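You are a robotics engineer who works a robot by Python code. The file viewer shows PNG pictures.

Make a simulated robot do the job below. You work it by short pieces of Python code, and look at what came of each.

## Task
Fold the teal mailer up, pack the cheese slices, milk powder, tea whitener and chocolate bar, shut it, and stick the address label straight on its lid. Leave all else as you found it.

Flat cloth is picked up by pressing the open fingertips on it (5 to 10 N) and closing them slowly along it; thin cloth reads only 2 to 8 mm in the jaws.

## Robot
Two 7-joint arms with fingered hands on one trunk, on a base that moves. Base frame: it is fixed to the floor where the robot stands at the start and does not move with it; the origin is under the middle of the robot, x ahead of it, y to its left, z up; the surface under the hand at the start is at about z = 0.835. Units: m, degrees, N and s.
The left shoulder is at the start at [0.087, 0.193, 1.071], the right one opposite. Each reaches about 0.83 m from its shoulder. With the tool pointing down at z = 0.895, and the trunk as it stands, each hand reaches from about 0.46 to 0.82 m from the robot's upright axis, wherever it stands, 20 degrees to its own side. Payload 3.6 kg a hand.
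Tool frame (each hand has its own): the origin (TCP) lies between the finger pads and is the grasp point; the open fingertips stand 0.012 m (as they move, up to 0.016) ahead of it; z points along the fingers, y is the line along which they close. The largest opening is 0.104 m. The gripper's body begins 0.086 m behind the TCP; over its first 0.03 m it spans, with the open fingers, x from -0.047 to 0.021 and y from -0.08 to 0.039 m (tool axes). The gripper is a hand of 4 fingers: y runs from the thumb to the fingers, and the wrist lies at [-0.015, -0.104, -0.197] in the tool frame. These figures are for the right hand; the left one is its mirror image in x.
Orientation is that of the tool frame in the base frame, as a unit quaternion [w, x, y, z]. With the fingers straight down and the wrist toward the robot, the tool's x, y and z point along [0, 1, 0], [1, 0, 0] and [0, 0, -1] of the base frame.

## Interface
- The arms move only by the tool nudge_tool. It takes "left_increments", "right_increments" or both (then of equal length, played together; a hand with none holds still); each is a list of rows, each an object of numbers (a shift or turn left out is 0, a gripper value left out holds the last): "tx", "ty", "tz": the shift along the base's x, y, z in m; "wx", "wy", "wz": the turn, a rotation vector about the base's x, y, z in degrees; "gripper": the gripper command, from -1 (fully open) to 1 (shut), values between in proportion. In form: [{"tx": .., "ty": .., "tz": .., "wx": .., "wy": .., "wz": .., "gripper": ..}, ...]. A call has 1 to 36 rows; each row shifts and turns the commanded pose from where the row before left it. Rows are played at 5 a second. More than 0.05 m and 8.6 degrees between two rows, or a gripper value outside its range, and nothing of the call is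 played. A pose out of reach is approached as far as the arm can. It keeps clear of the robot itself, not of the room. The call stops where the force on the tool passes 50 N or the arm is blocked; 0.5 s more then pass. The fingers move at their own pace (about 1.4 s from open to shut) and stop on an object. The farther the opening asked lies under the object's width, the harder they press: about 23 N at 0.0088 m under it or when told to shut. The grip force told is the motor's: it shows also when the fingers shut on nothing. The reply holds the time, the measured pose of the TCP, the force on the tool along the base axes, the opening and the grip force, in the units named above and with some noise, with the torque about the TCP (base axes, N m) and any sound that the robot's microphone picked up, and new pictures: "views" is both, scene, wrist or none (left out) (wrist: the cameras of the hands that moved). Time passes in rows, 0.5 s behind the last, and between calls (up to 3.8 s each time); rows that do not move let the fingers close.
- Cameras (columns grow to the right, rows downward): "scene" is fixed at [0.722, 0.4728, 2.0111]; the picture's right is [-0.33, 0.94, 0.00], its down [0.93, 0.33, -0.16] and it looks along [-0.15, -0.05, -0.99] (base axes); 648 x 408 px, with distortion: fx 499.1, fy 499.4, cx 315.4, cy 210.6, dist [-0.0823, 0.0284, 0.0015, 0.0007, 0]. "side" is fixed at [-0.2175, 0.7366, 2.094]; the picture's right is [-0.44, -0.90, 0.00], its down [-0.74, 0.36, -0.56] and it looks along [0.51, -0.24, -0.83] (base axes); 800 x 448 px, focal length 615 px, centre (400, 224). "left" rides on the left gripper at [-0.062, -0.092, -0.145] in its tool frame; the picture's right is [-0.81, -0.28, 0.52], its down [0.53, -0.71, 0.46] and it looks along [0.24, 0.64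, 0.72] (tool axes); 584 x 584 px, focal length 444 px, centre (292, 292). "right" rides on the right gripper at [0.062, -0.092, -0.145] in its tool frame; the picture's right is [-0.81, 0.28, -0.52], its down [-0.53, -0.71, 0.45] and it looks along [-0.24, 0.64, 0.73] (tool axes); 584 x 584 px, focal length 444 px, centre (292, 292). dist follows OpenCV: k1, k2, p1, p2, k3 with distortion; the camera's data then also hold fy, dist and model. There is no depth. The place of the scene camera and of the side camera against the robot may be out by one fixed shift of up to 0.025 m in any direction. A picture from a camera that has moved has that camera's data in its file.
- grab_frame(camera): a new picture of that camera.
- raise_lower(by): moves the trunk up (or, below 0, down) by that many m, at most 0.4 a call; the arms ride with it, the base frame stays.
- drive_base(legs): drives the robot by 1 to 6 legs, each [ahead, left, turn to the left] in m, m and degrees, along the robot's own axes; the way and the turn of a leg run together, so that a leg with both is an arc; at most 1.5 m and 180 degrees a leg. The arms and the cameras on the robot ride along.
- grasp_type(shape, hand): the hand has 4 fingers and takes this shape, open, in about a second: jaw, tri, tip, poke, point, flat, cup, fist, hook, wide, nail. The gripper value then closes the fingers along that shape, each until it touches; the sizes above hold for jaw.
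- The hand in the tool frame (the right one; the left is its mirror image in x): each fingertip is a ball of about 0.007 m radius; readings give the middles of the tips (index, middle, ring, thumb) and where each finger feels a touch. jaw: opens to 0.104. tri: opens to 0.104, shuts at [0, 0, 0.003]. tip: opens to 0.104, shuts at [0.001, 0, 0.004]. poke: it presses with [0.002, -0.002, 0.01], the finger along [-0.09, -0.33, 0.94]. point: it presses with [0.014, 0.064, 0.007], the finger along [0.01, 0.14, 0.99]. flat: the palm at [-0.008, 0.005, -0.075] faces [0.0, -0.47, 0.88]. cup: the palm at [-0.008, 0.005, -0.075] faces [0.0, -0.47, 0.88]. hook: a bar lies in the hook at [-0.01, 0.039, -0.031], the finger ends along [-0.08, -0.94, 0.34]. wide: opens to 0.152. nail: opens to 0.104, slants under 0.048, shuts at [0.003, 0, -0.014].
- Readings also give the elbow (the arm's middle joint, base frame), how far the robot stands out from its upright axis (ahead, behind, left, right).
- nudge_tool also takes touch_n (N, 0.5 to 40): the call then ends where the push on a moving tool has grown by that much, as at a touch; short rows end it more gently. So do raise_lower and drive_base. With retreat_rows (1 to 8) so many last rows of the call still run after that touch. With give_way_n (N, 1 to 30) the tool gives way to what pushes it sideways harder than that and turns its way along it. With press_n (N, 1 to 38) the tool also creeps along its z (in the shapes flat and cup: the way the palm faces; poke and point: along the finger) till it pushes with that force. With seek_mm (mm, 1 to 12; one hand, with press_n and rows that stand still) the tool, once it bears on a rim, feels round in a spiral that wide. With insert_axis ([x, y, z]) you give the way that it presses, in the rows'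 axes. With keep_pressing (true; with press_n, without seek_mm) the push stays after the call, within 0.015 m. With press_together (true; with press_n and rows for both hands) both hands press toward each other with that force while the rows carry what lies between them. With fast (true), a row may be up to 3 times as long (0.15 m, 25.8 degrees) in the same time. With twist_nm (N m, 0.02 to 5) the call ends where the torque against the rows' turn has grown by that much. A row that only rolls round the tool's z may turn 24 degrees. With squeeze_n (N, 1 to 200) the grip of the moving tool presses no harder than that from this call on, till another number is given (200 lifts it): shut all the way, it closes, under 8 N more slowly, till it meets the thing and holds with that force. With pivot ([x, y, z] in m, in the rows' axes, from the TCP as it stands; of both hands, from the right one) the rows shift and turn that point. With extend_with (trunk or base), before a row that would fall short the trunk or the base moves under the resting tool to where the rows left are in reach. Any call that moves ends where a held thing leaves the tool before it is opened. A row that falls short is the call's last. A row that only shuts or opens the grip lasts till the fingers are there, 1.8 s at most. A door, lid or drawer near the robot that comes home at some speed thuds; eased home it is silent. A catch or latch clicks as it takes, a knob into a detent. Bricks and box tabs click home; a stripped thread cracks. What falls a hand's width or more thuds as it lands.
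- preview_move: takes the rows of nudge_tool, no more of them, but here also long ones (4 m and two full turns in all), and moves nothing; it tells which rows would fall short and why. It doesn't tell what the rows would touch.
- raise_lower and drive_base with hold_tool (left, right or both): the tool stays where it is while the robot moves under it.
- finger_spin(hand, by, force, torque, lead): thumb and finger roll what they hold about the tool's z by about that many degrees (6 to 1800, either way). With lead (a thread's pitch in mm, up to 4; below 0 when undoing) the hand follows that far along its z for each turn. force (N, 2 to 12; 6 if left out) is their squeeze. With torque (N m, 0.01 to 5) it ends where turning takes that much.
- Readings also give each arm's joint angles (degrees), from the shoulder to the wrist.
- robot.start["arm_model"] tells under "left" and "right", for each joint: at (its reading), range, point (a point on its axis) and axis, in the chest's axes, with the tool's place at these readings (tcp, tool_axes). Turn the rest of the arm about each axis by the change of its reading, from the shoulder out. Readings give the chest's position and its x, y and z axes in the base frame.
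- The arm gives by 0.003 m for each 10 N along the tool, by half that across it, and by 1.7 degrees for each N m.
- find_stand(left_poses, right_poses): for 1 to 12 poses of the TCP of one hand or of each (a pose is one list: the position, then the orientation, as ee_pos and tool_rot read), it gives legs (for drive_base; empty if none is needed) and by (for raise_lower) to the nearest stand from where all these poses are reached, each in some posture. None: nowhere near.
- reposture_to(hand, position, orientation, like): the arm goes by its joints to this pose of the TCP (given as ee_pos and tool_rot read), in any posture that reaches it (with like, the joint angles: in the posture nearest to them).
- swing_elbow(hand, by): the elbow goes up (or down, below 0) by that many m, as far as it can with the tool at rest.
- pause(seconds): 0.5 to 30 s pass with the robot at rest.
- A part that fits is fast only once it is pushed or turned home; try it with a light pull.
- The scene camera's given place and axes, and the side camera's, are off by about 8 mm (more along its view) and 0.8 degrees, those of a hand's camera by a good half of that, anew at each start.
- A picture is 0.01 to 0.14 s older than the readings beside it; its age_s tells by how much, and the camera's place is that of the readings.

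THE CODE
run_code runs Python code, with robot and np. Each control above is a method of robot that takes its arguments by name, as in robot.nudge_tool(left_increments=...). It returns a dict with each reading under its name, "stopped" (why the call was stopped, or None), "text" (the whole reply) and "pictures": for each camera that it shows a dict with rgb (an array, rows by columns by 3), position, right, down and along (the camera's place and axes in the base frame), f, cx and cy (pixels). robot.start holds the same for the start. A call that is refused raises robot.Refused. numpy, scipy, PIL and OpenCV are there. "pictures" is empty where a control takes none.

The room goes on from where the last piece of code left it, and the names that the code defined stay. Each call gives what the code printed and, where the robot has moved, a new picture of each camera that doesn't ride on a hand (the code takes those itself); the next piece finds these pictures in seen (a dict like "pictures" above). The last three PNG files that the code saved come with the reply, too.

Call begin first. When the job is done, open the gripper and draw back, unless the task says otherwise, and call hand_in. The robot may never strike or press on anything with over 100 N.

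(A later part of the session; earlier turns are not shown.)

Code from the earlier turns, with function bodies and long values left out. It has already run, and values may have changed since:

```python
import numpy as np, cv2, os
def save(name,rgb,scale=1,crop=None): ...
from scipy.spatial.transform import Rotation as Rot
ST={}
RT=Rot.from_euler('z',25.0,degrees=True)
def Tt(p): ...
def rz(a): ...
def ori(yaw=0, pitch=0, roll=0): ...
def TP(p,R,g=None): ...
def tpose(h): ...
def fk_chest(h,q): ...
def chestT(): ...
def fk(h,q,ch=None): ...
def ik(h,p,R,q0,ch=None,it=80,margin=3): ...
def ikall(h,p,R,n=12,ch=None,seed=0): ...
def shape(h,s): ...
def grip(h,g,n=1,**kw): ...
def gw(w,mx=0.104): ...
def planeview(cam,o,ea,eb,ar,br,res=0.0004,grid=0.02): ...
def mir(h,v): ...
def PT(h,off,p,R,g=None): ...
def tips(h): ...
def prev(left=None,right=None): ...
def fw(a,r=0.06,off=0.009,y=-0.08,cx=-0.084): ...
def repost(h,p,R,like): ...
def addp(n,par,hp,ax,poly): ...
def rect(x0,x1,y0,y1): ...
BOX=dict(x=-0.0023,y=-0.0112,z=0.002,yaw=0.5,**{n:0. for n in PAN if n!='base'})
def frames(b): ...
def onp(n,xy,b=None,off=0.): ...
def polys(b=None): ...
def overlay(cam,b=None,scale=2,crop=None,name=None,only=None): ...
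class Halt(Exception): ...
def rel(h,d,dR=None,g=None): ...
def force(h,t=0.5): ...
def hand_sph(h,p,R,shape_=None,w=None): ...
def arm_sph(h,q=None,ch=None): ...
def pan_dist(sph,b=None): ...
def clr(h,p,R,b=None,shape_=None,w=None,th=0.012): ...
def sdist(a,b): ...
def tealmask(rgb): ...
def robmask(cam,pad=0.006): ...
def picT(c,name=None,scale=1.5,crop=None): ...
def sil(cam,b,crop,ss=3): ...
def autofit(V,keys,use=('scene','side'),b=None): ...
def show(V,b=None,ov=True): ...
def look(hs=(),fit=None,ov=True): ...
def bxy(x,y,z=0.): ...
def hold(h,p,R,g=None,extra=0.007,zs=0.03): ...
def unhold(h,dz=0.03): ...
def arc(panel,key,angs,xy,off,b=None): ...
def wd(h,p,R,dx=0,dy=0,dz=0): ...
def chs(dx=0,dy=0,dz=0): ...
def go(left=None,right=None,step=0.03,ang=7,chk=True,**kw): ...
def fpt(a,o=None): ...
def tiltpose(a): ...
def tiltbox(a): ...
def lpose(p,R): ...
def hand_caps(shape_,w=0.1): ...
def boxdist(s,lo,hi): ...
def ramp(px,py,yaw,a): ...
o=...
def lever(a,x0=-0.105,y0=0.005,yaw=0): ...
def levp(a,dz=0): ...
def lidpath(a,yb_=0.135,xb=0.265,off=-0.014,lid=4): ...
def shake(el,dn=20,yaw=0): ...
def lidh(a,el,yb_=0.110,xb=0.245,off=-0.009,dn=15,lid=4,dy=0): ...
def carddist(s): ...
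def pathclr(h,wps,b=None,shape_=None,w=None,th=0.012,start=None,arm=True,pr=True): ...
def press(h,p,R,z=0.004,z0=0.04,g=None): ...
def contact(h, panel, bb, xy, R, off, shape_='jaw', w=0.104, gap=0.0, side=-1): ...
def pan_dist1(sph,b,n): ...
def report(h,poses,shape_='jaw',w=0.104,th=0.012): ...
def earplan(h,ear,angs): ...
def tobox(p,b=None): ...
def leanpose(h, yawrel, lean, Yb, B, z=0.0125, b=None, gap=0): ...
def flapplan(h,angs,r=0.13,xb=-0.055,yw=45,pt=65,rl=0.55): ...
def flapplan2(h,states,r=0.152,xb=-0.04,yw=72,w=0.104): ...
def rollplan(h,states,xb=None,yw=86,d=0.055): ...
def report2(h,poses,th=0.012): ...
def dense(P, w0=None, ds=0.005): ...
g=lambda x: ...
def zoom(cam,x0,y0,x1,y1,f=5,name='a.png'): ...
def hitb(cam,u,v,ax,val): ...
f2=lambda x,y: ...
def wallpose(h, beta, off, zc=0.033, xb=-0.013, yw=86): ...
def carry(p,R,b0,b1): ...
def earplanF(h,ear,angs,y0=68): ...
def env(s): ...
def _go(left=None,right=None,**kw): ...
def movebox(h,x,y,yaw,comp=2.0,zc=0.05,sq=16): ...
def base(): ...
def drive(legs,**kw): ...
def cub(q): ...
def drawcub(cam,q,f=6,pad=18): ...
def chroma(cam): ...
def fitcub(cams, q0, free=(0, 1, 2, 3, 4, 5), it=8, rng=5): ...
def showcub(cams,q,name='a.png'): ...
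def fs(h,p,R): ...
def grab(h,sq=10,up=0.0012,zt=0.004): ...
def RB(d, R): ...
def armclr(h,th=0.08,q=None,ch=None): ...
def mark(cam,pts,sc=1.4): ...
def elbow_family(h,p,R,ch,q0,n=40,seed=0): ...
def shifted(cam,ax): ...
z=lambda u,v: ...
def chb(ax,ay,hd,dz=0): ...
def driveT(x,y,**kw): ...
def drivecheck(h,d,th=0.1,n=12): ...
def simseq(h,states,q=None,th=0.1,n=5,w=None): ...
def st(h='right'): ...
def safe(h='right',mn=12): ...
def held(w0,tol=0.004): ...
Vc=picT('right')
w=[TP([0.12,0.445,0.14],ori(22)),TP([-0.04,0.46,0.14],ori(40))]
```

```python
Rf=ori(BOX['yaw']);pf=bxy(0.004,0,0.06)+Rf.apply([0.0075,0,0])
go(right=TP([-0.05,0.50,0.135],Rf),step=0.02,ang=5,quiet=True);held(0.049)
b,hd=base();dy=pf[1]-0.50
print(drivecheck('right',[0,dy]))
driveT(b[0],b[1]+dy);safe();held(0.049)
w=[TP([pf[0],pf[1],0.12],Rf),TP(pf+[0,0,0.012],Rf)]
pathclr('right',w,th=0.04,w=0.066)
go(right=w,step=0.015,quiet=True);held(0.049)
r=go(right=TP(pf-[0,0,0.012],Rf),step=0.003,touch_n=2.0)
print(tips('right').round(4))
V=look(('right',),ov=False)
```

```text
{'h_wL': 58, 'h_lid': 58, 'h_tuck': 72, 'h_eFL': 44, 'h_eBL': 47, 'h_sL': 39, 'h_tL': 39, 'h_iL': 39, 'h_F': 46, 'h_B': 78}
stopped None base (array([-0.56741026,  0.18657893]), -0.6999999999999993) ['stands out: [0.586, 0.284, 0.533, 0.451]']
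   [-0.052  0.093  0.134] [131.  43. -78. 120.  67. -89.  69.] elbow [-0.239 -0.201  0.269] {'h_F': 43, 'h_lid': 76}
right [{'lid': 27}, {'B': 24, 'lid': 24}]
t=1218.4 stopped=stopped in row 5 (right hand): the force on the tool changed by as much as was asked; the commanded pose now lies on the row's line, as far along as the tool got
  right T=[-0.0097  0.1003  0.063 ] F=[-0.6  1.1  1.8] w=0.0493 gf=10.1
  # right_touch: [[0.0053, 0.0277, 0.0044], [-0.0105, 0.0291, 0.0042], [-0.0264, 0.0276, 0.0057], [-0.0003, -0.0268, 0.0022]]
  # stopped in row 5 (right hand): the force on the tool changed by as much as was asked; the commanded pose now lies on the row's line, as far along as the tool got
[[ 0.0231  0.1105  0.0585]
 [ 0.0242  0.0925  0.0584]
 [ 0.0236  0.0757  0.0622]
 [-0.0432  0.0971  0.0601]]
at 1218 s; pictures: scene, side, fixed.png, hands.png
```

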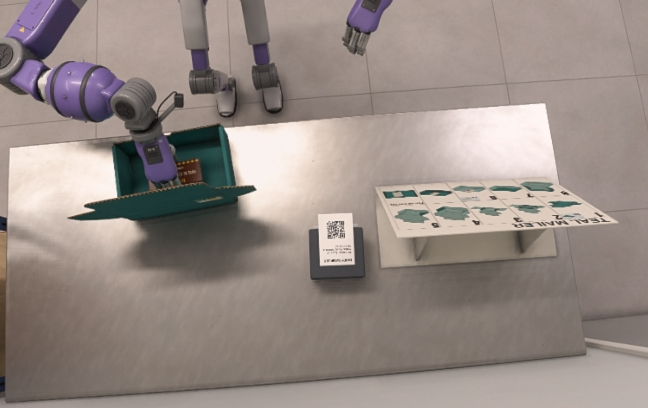

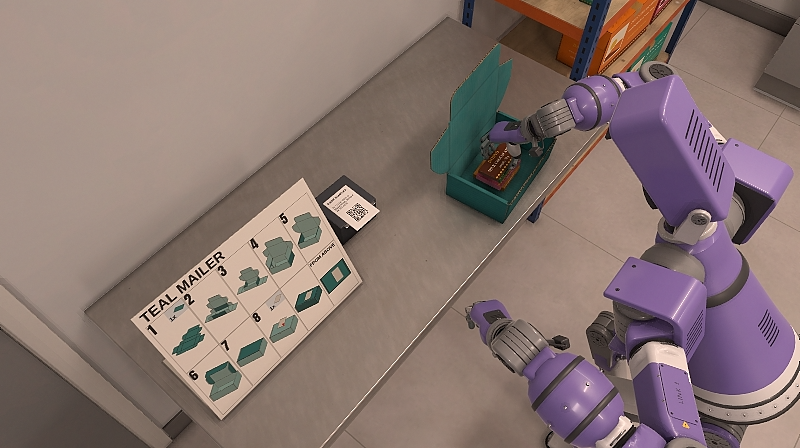

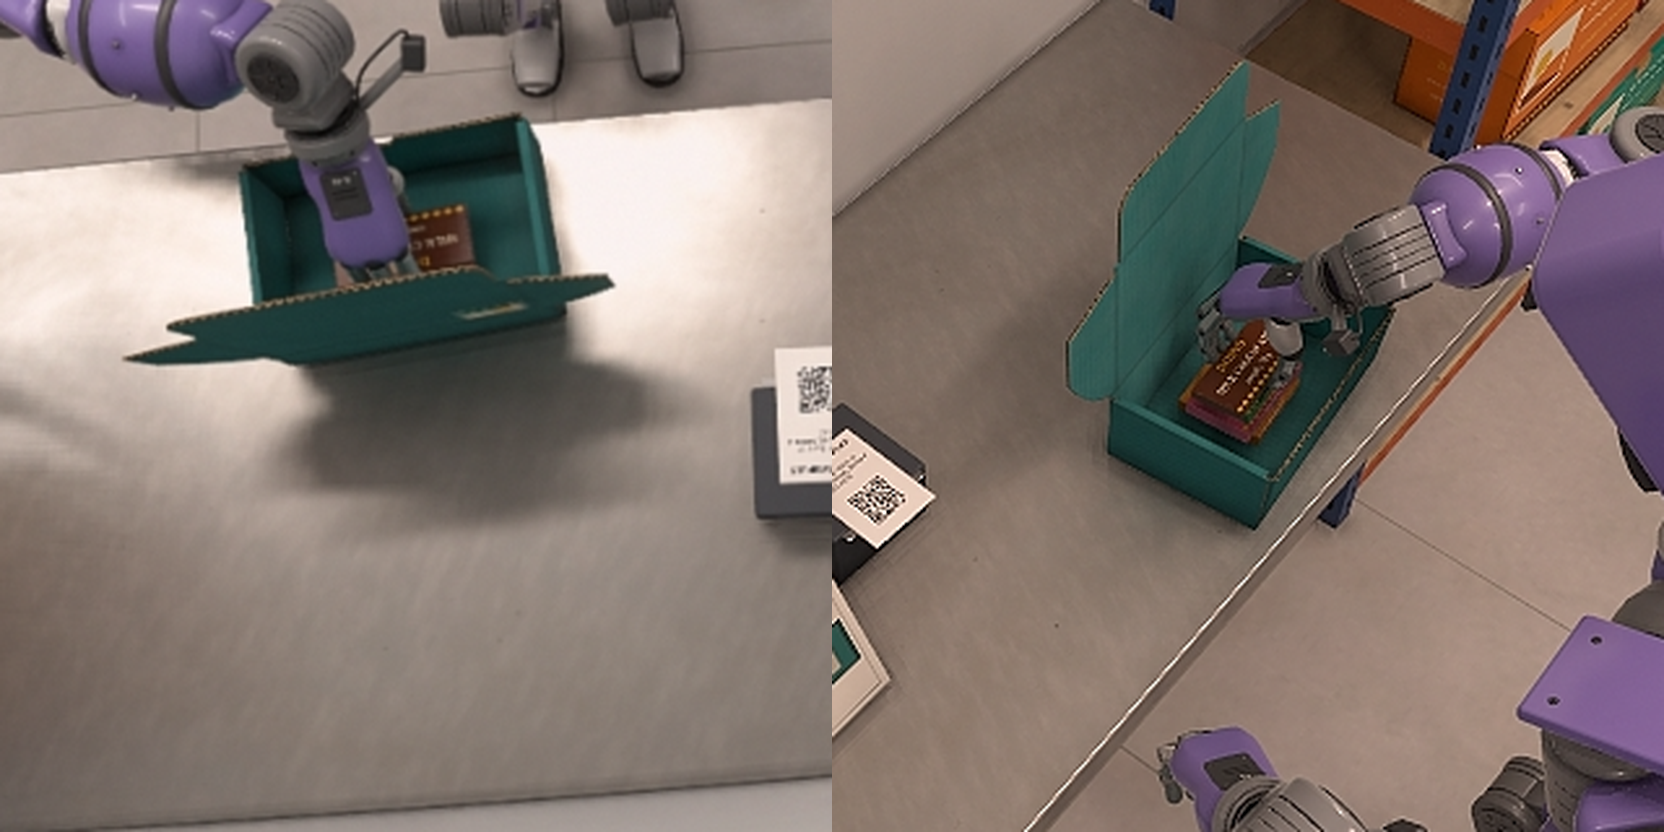

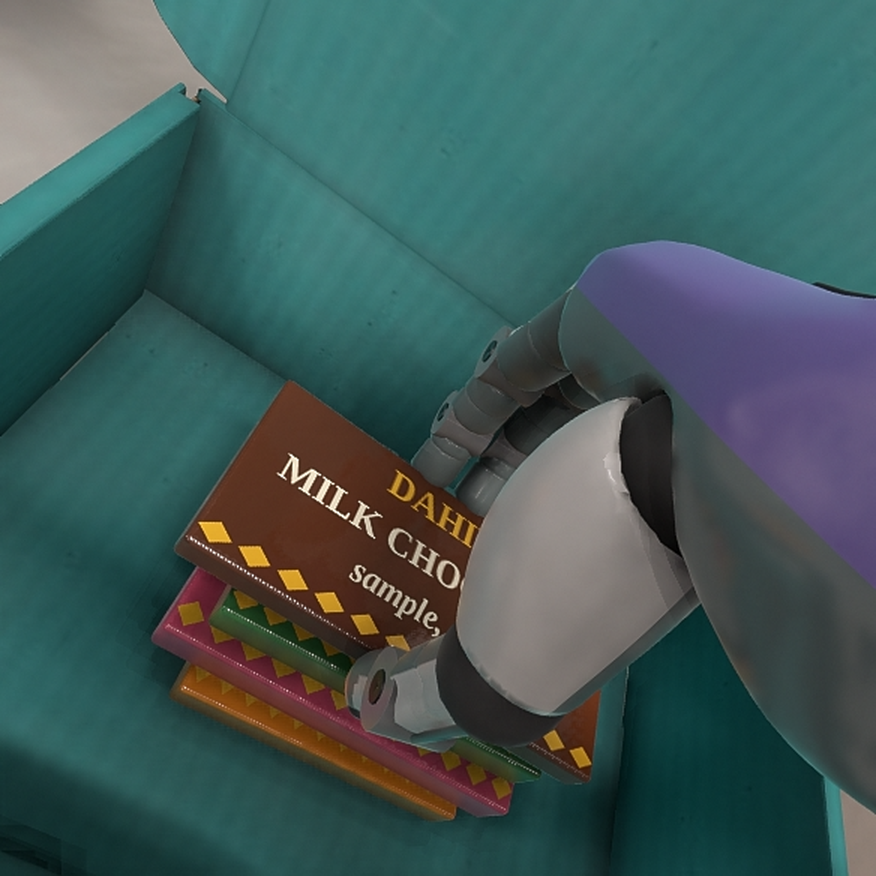

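```python
go(right=rel('right',[0,0,-0.0008]),quiet=True)
go(right=rel('right',[0,0,0],g=gw(0.07)),still=3,squeeze_n=200)
go(right=rel('right',[0,0,0.025]),step=0.008,quiet=True)
go(right=TP(bxy(-0.05,-0.04,0.135),ori(15)),step=0.02,quiet=True)
Vc=picT('right');save('a.png',Vc['rgb'],1.4)
go(right=TP(*RB([0.36,-0.28,0.15],ori(30))),step=0.03,quiet=True)
V=look(fit=['x','y','yaw','lid','wL','wR'])
```

```text
t=1220.7 stopped=None
  right T=[-0.01    0.1013  0.0631] F=[0.  0.  0.4] w=0.0689 gf=0.1
  !! right off by [-0.0009  0.0006  0.003 ], 0.5 deg
{'x': -0.0146, 'y': 0.0927, 'yaw': 5.7889, 'lid': -2.8846, 'wL': -5.9963, 'wR': 0.6921}
at 1225 s; pictures: scene, side, a.png, fixed.png
```

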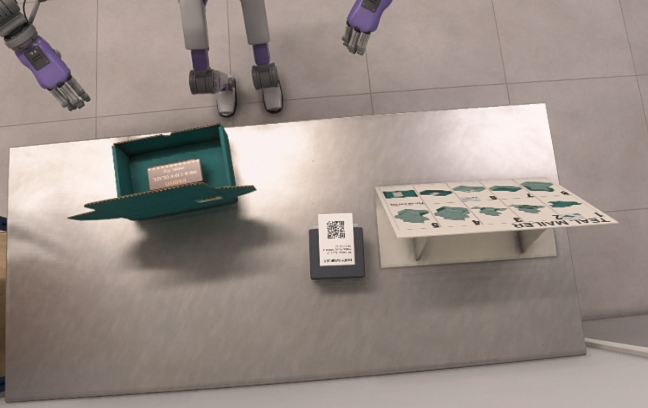

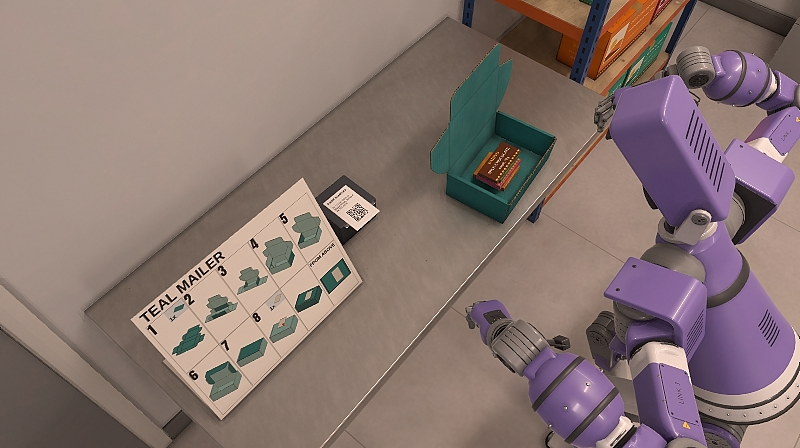

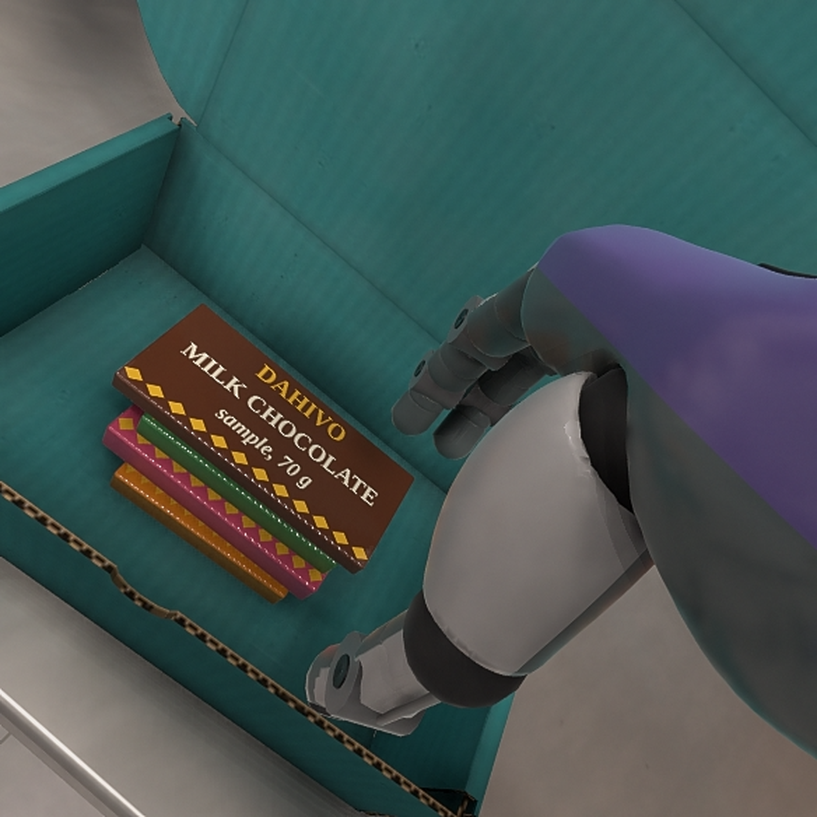

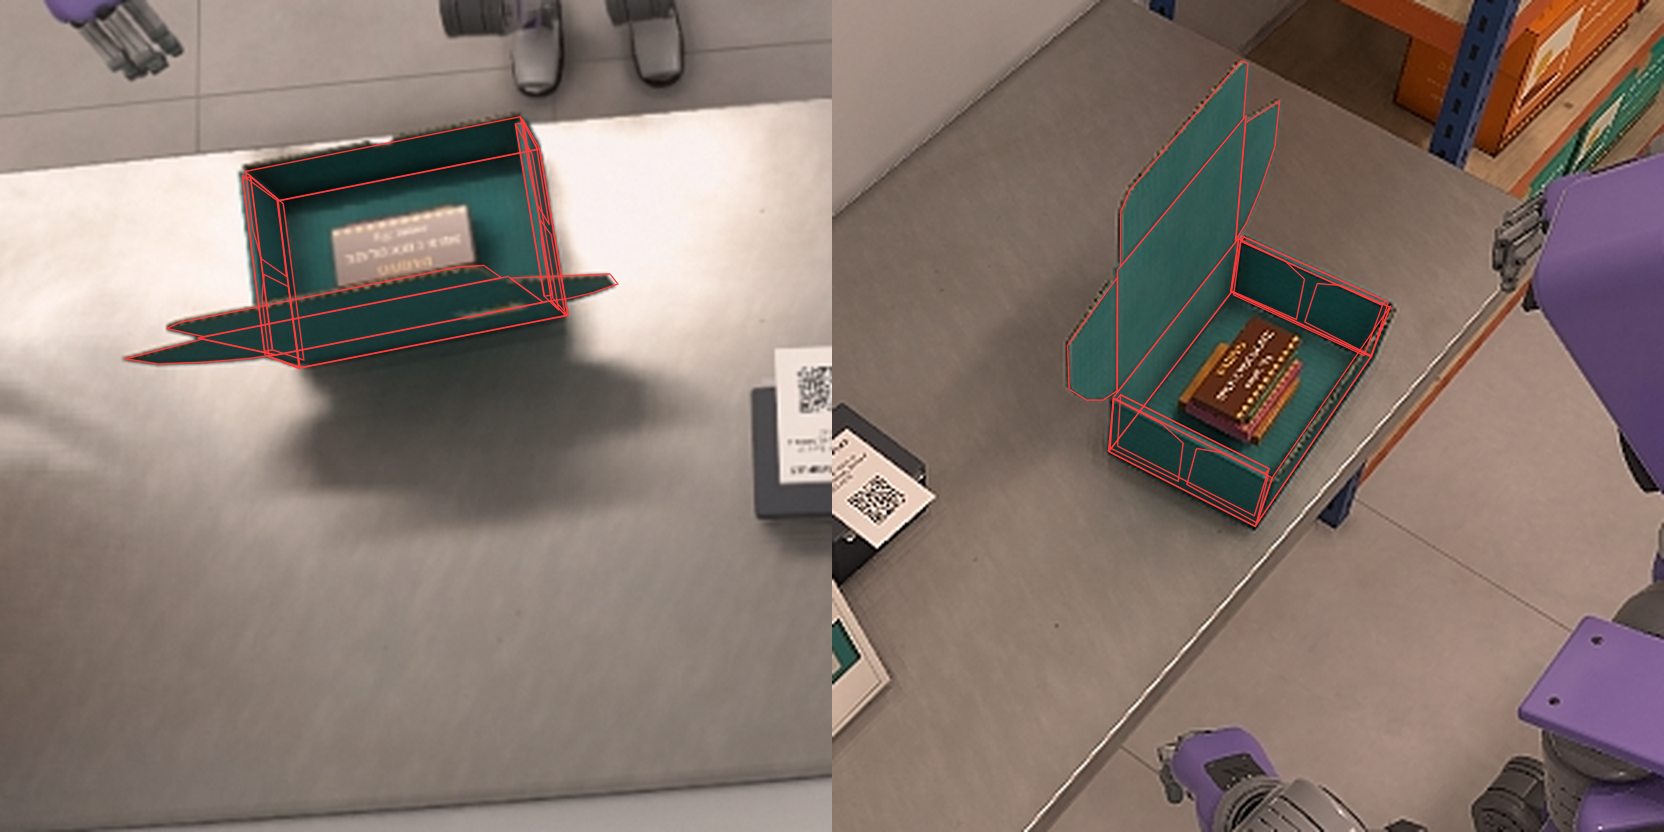

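```python
def wingpose(h,b,s,d,beta,delta):
    w='wL' if h=='left' else 'wR';sg=1 if h=='left' else -1
    R,t=frames(b)[w];sh=R[:,0];u=sg*R[:,1];n=-R[:,2];be,de=np.radians([beta,delta])
    z0=-u*np.cos(be)-sh*np.sin(be);z=z0*np.cos(de)-n*np.sin(de);y=n*np.cos(de)+z0*np.sin(de)
    Rt=Rot.from_matrix(np.stack([np.cross(y,z),y,z],1))
    return onp(w,(0.1625+s,sg*(0.118+d)),b)-0.0035*z,Rt
ax=bxy(-0.58,0)[:2];ch=chb(ax[0],ax[1],BOX['yaw'])
for beta in(35,50):
  qs={h:ST[h+'_joint angles'] for h in('left','right')}
  for ph,de in[(0,-8),(25,-8),(50,0),(70,10),(88,20)]:
    bb=dict(BOX,wL=ph,wR=ph);S_={}
    for h in('left','right'):
        p,R=wingpose(h,bb,0.108,0.042,beta,de);qs[h],e=ik(h,p,R,qs[h],ch);pts=fk(h,qs[h],ch)[2]
        S_[h]=np.vstack([hand_sph(h,p,R,'jaw',0.002),arm_sph(h,qs[h],ch)])
        if h=='right': o=(beta,ph,round(e,4),qs[h].round(0),'wr',tobox(pts[5]).round(2),'el',tobox(pts[3]).round(2),clr(h,p,R,bb,'jaw',0.002,0.03))
    print(*o,'gap',round(sdist(S_['left'],S_['right'])*1000),{k:round(v*1000) for h in S_ for k,v in env(S_[h]).items() if v<0.08})
```

```text
35 0 0.0 [107.  51. -52.  85.  91. -52.  52.] wr [-0.03 -0.32  0.29] el [-0.28 -0.42  0.19] {'wR': -2} gap 275 {'post': 73}
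35 25 0.0 [102.  52. -49. 108.  49. -64. 100.] wr [-0.1  -0.25  0.3 ] el [-0.29 -0.43  0.17] {'wR': -2} gap 275 {}
35 50 0.0001 [109.  47. -56. 115.  37. -86. 125.] wr [-0.13 -0.18  0.31] el [-0.27 -0.4   0.19] {'wR': -2} gap 215 {}
35 70 0.0 [118.  42. -66. 115.  39. -97. 142.] wr [-0.14 -0.13  0.32] el [-0.24 -0.38  0.22] {'lid': 29, 'wR': -2} gap 159 {}
35 88 0.0 [ 121.   36.  -69.  112.   40. -106.  155.] wr [-0.13 -0.1   0.32] el [-0.23 -0.35  0.23] {'lid': 28, 'wR': -4} gap 93 {}
50 0 0.0 [114.  47. -56.  84.  81. -62.  51.] wr [-0.03 -0.29  0.33] el [-0.27 -0.41  0.21] {'lid': 30, 'wR': -2} gap 275 {}
50 25 0.0 [118.  50. -63. 103.  55. -73.  94.] wr [-0.09 -0.22  0.33] el [-0.27 -0.41  0.22] {'lid': 30, 'wR': -2} gap 246 {}
50 50 0.0001 [133.  45. -80. 106.  55. -87. 122.] wr [-0.1  -0.16  0.35] el [-0.25 -0.39  0.27] {'lid': 29, 'wR': -2} gap 165 {}
50 70 0.0 [139.  39. -87. 102.  62. -94. 140.] wr [-0.1  -0.12  0.36] el [-0.24 -0.37  0.3 ] {'lid': 28, 'wR': -2} gap 130 {}
50 88 0.0001 [140.  34. -87.  99.  66. -99. 154.] wr [-0.09 -0.1   0.37] el [-0.23 -0.34  0.31] {'lid': 28, 'wR': -4} gap 105 {}
at 1225 s; pictures: none, as the robot has not moved
```

```python
b,hd=base();d=rz(-hd).apply([ax[0]-b[0],ax[1]-b[1],0])
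drive([[d[0],d[1],0],[0,0,BOX['yaw']-hd]])
W0={}
for h in('left','right'):
    p,R=wingpose(h,dict(BOX,wL=0,wR=0),0.108,0.042,42,-8);sg=1 if h=='left' else -1
    W0[h]=[TP(bxy(-0.12,sg*0.28,0.2),rz(BOX['yaw'])*ori(-sg*20,20),gw(0.05)),TP(p-R.apply([0,0,0.075]),R)]
    pathclr(h,W0[h],th=0.04,w=0.06)
prev(**W0)
```

```text
stopped None base (array([-0.59159651,  0.03367453]), 6.399999999999999) ['stands out: [0.434, 0.284, 0.533, 0.573]']
left [{}, {'wL': 37}]
right [{}, {'wR': 37}]
every row is in reach
at 1228 s; pictures: scene, side
```

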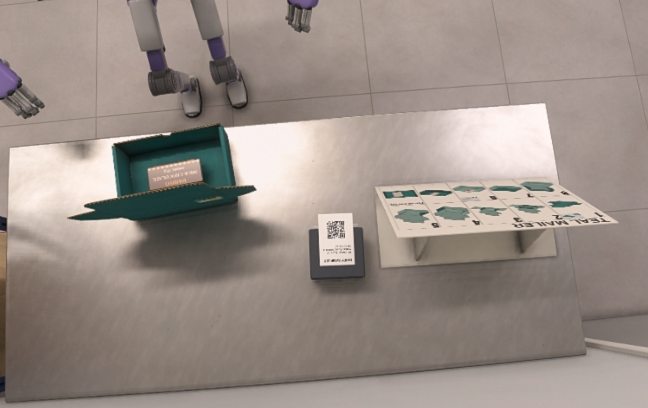

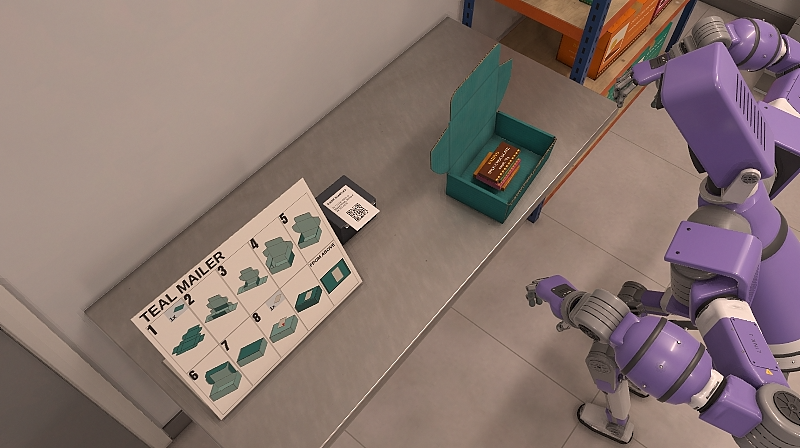

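```python
go(left=W0['left'][0],right=W0['right'][0],step=0.03,quiet=True)
st('left');st('right')
V1=look(('left','right'))
for h in('left','right'):
    q=ST[h+'_joint angles'];p,R=Tt(W0[h][1][0]),RT.inv()*W0[h][1][1];q,e=ik(h,p,R,q);print(h,e,q.round(0),armclr(h,0.1,q=q),{k:round(v*1000) for k,v in env(hand_sph(h,p,R)).items() if v<0.1})
```

```text
[-0.162  0.359  0.2  ] [ 73. 103. -19. 132.  91. -44.  24.] elbow [-0.574  0.535  0.299] {}
   [-0.107 -0.198  0.199] [125.  95. -65. 133.  87. -56.  24.] elbow [-0.454 -0.463  0.248] {}
left 1.5660636229977352e-05 [111.  47. -40.  77.  87. -70.  43.] {} {}
right 1.3591424764025433e-05 [114.  51. -48.  78.  91. -66.  44.] {'post': 40} {'post': 54}
at 1230 s; pictures: scene, side, fixed.png, hands.png
```

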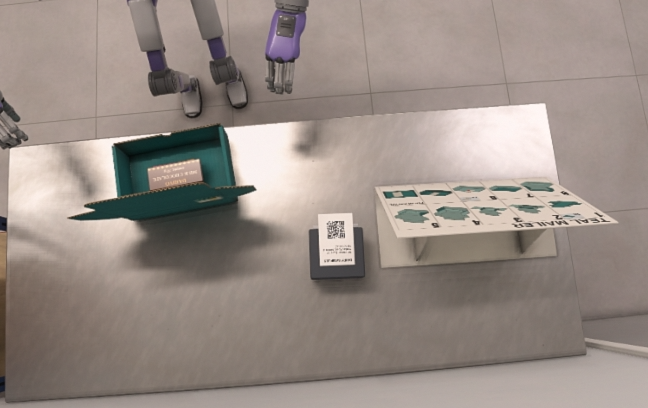

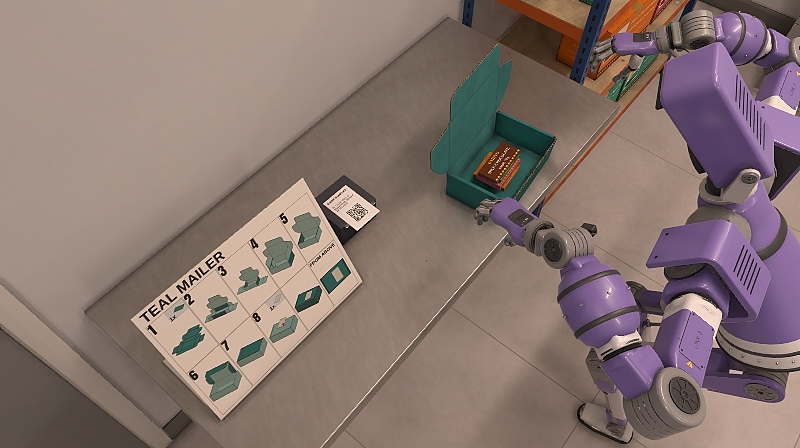

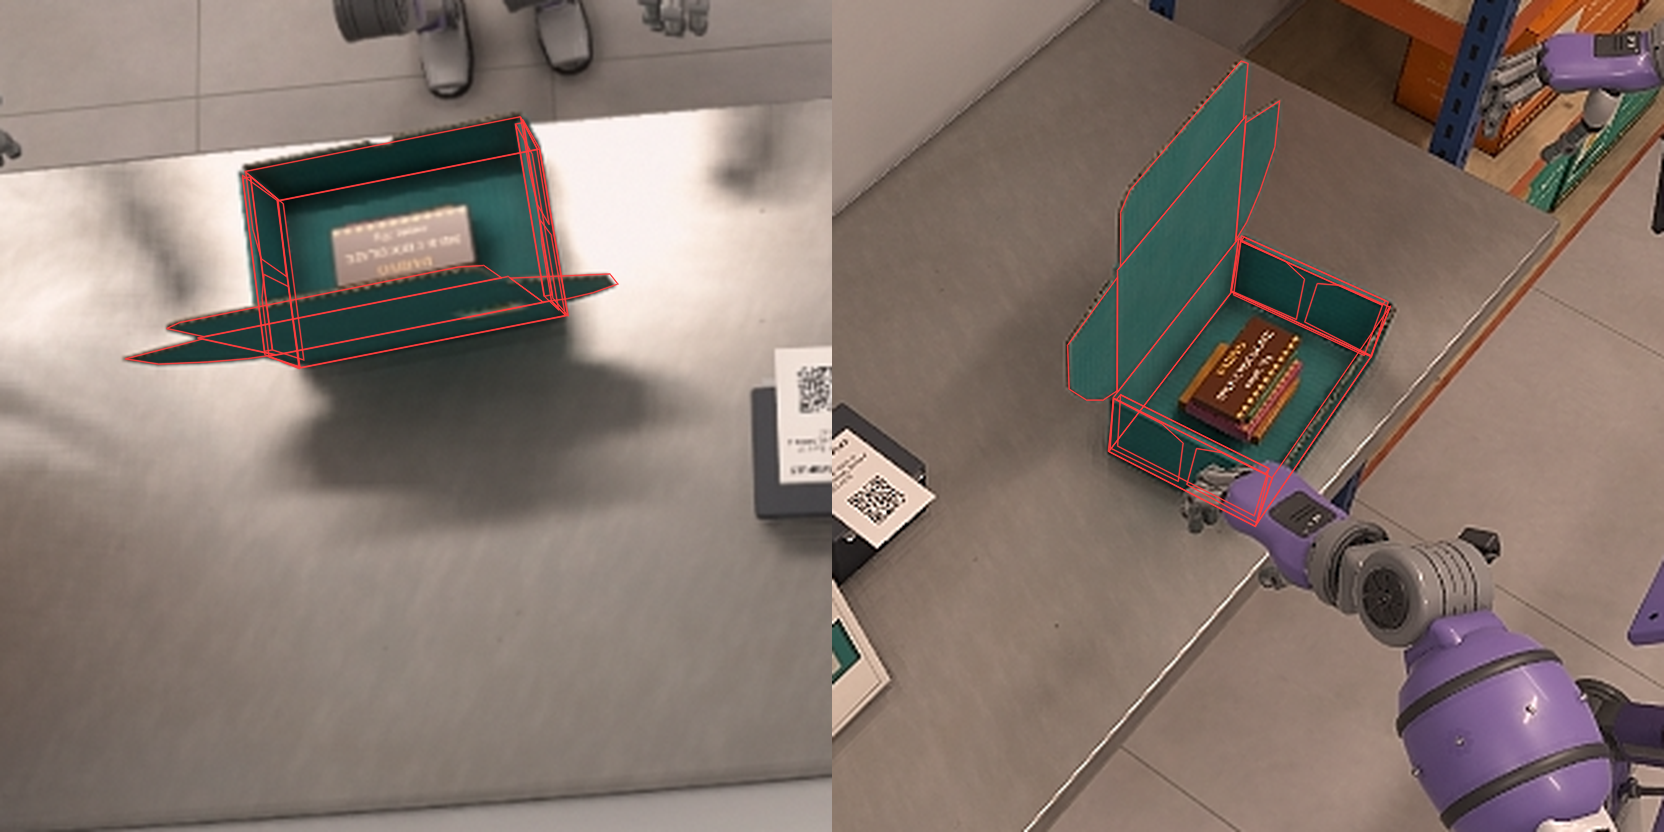

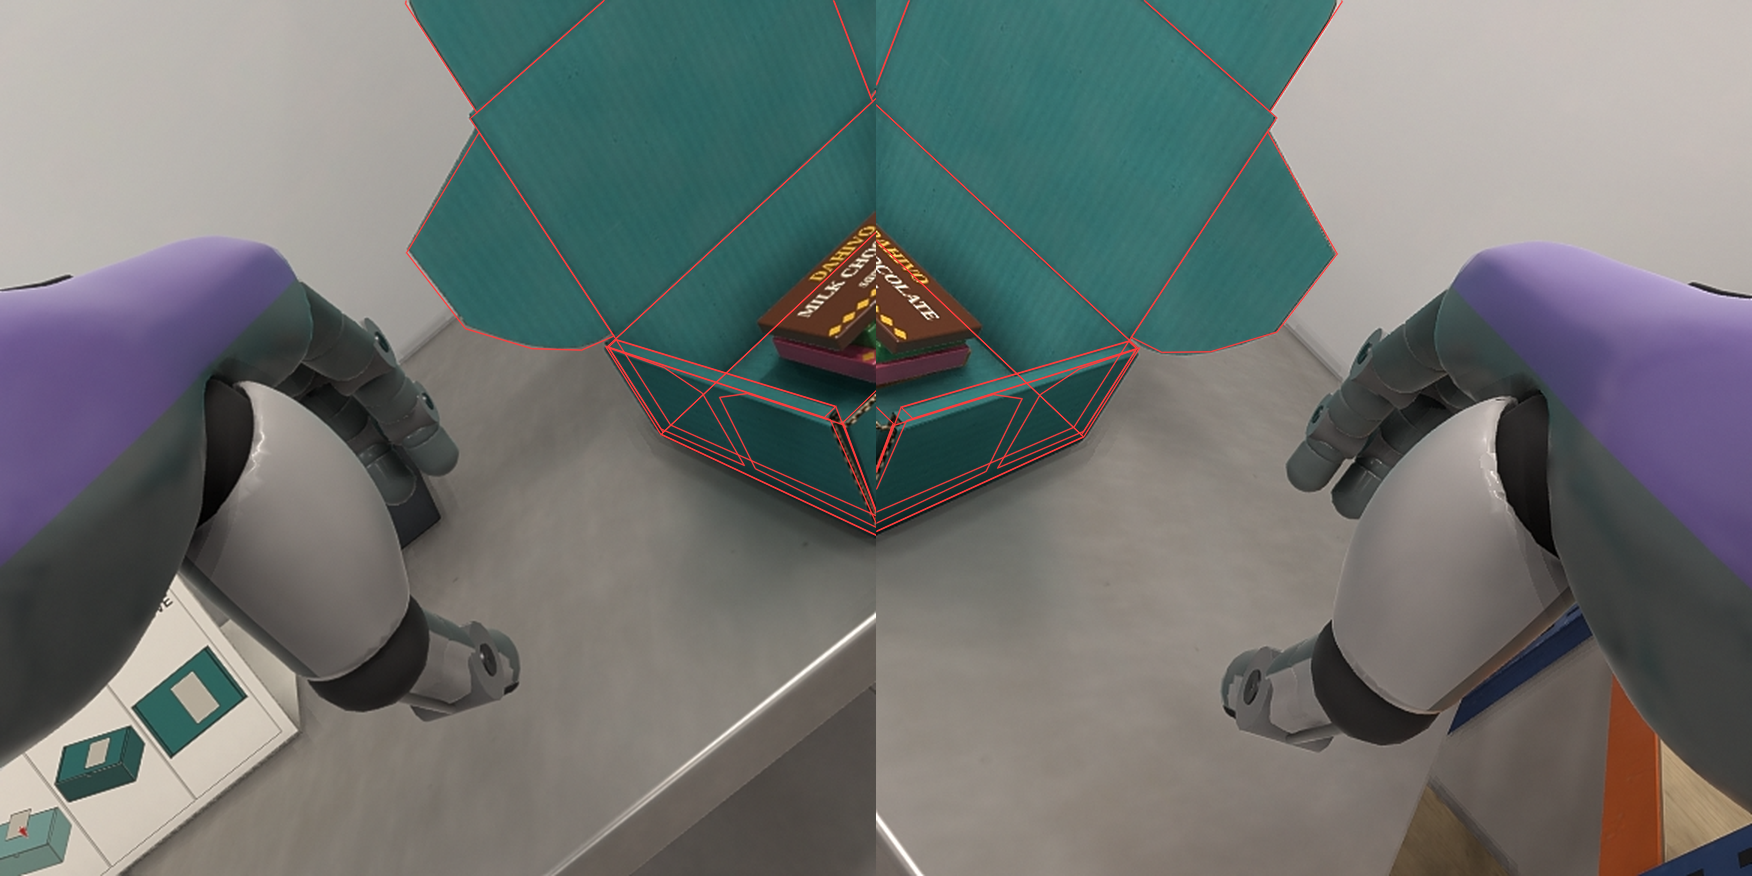

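```python
BE=42;WS,WD=0.108,0.042
P0={h:wingpose(h,BOX,WS,WD,BE,-8+(BOX['wL'] if h=='left' else BOX['wR'])) for h in('left','right')}
pre={h:TP(P0[h][0]-P0[h][1].apply([0,0,0.065]),P0[h][1],gw(0.04)) for h in P0}
for h in P0: pathclr(h,[pre[h],TP(*P0[h])],th=0.03,w=0.04)
go(**pre,step=0.025,quiet=True);safe('right');safe('left',5)
go(**{h:TP(*P0[h]) for h in P0},step=0.012,still=1)
V=look(('left','right'))
```

```text
left [{'wL': 26}, {'wL': 10}]
right [{'wR': 26}, {'wR': 14}]
  !! left off by [-0.0023 -0.0016 -0.0015], 0.3 deg
   [ 0.092 -0.109  0.237] [124.  56. -66.  80. 100. -57.  45.] elbow [-0.264 -0.369  0.244] {'post': 47, 'h_wR': 30, 'h_post': 59}
   [0.05  0.31  0.234] [101.  41. -25.  79.  78. -74.  39.] elbow [-0.318  0.457  0.168] {'h_lid': 80, 'h_wL': 25}
t=1233.4 stopped=None
  left T=[0.0648 0.263  0.192 ] F=[-0.8 -0.6  0.1] w=0.0401 gf=0.1
  right T=[ 0.0903 -0.0599  0.1922] F=[-0.1 -0.3 -0.6] w=0.0405 gf=0.0
at 1233 s; pictures: scene, side, fixed.png, hands.png
```

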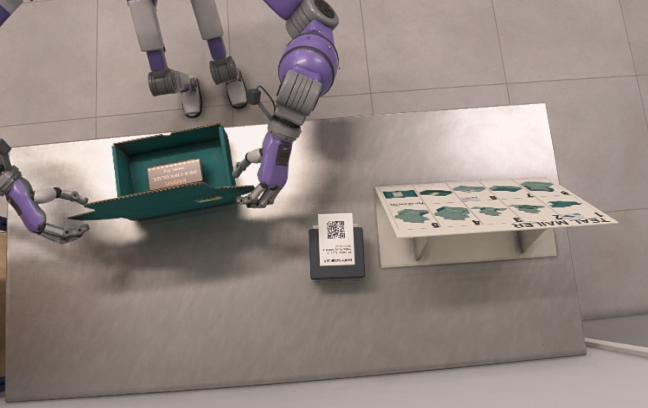

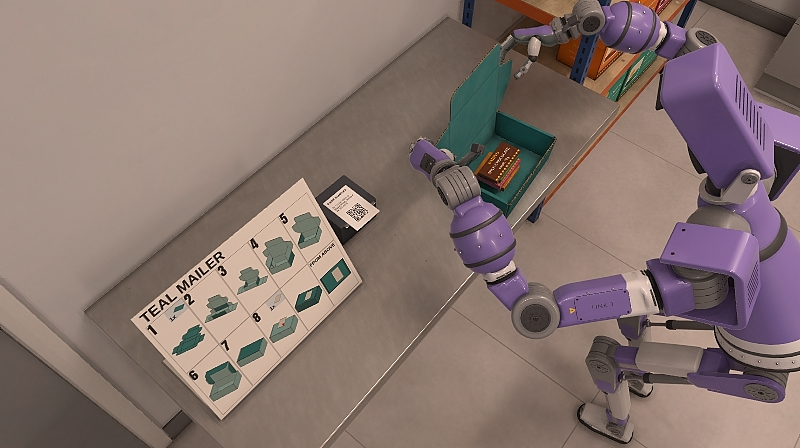

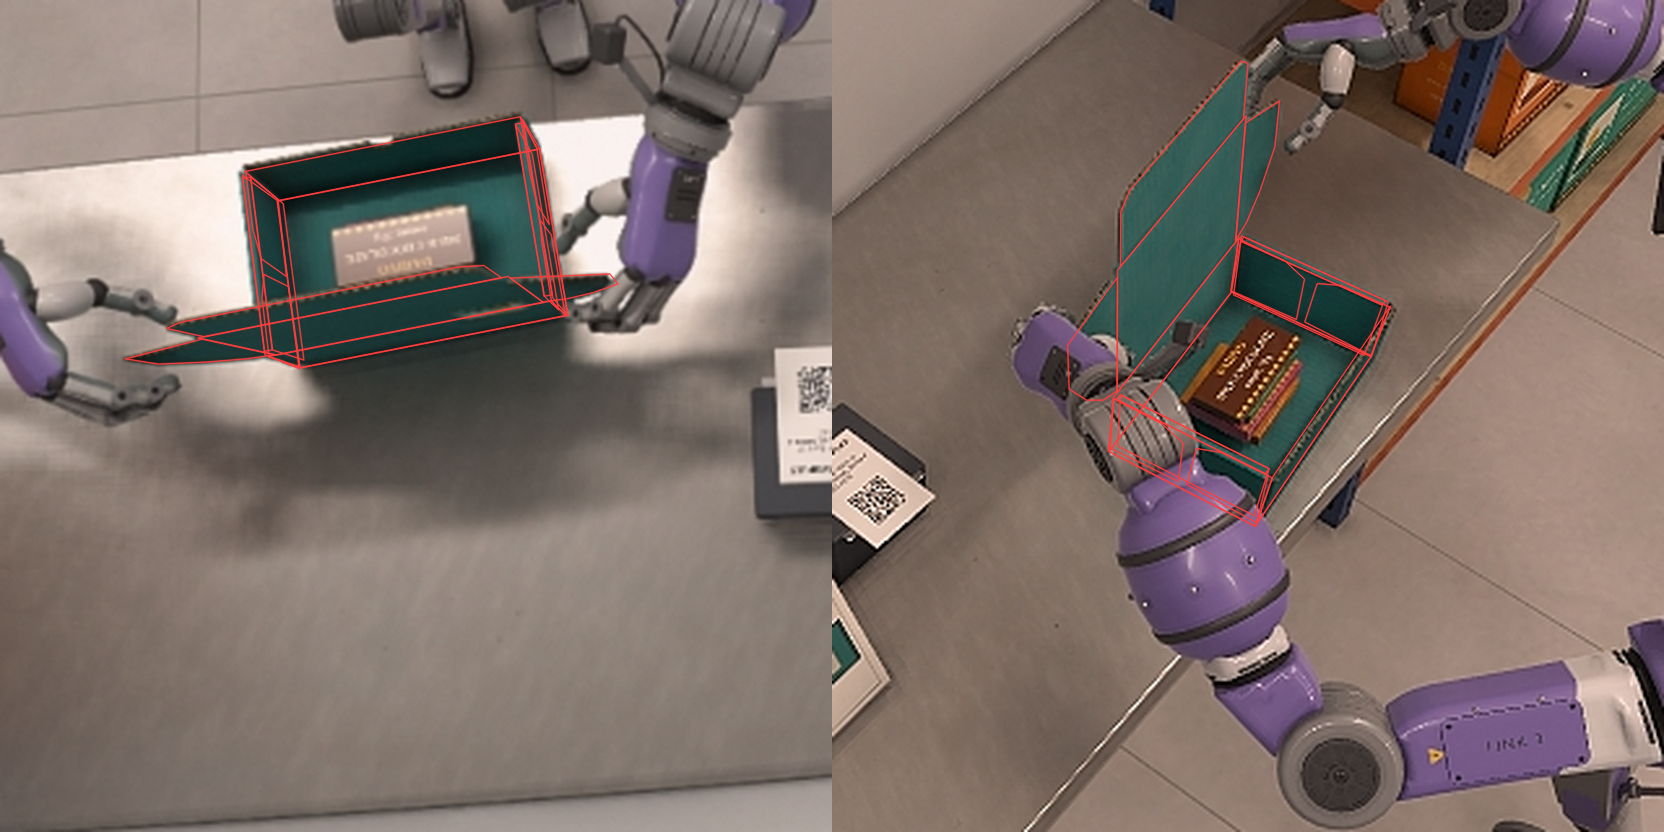

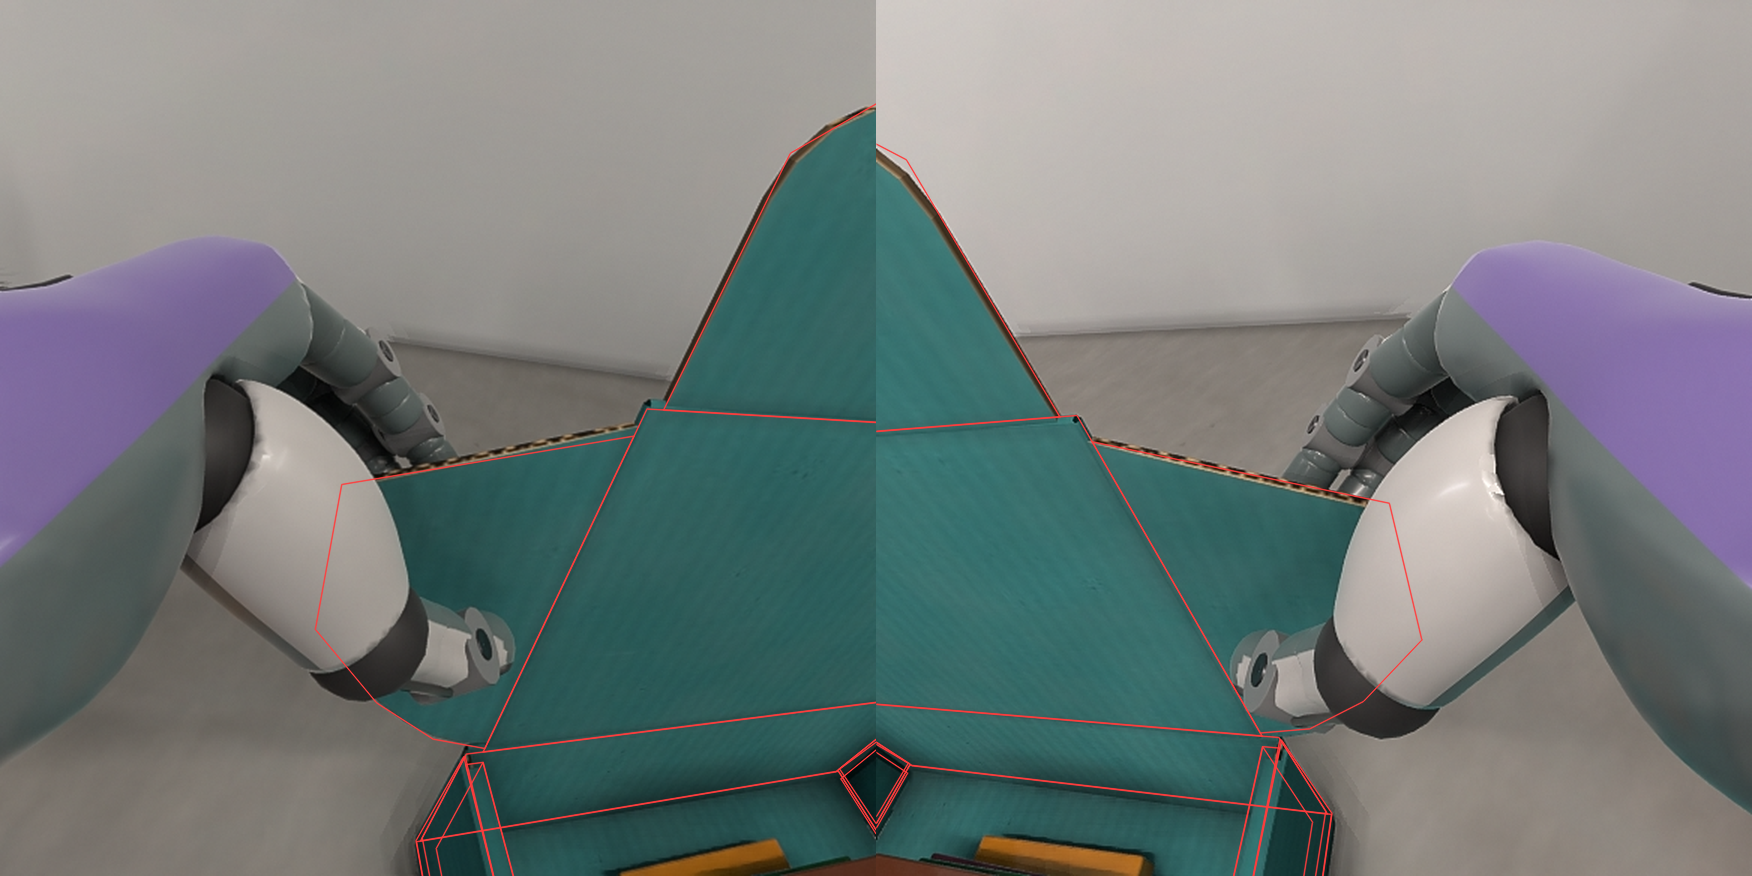

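```python
go(**{h:rel(h,[0,0,0],g=1) for h in P0},still=4,squeeze_n=20)
def dl(ph): return float(np.interp(ph,[0,25,50,70,88,100],[-8,-8,0,10,20,27]))
B0=dict(BOX)
def wingpath(phs): return {h:[TP(*wingpose(h,dict(B0,wL=ph,wR=ph),WS,WD,BE,dl(ph))) for ph in phs] for h in('left','right')}
go(**wingpath([3,7,11,15,19,23,27,31,35,40,45]),step=0.006,ang=6,still=2)
BOX.update(wL=45,wR=45)
V=look(('left','right'))
```

```text
t=1236.1 stopped=None
  left T=[0.0647 0.2629 0.1923] F=[-0.2  0.1 -0.1] w=0.0008 gf=19.7
  right T=[ 0.0923 -0.061   0.1924] F=[ 0.3 -0.5  0.4] w=0.0000 gf=19.6
  # left_touch: [[-0.0111, -0.0007, 0.0039], [0.0107, -0.0002, 0.0018], [0.0266, -0.0008, -0.0009], [-0.0013, -0.0026, 0.0039]]
  # right_touch: [[0.0078, -0.001, 0.0047], [-0.0109, -0.0011, 0.0026], [-0.0275, -0.0002, -0.0008], [-0.0002, -0.0036, 0.0031]]
t=1239.4 stopped=None
  left T=[0.031  0.2464 0.1957] F=[-0.4  4.  -1.5] w=0.0002 gf=19.9
  right T=[ 0.0612 -0.0518  0.1947] F=[ 0.4 -3.4  0.3] w=0.0000 gf=20.1
  # left_touch: [[-0.0045, 0.0, 0.0029], [0.0111, -0.0001, 0.0032], [0.0272, -0.0012, -0.0005], [0.0002, -0.0025, 0.0022]]
  # right_touch: [[0.0057, -0.0012, 0.0036], [-0.0108, -0.0001, 0.0026], [-0.027, 0.0025, -0.0018], [-0.0006, -0.0032, 0.0033]]
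at 1239 s; pictures: scene, side, fixed.png, hands.png
```

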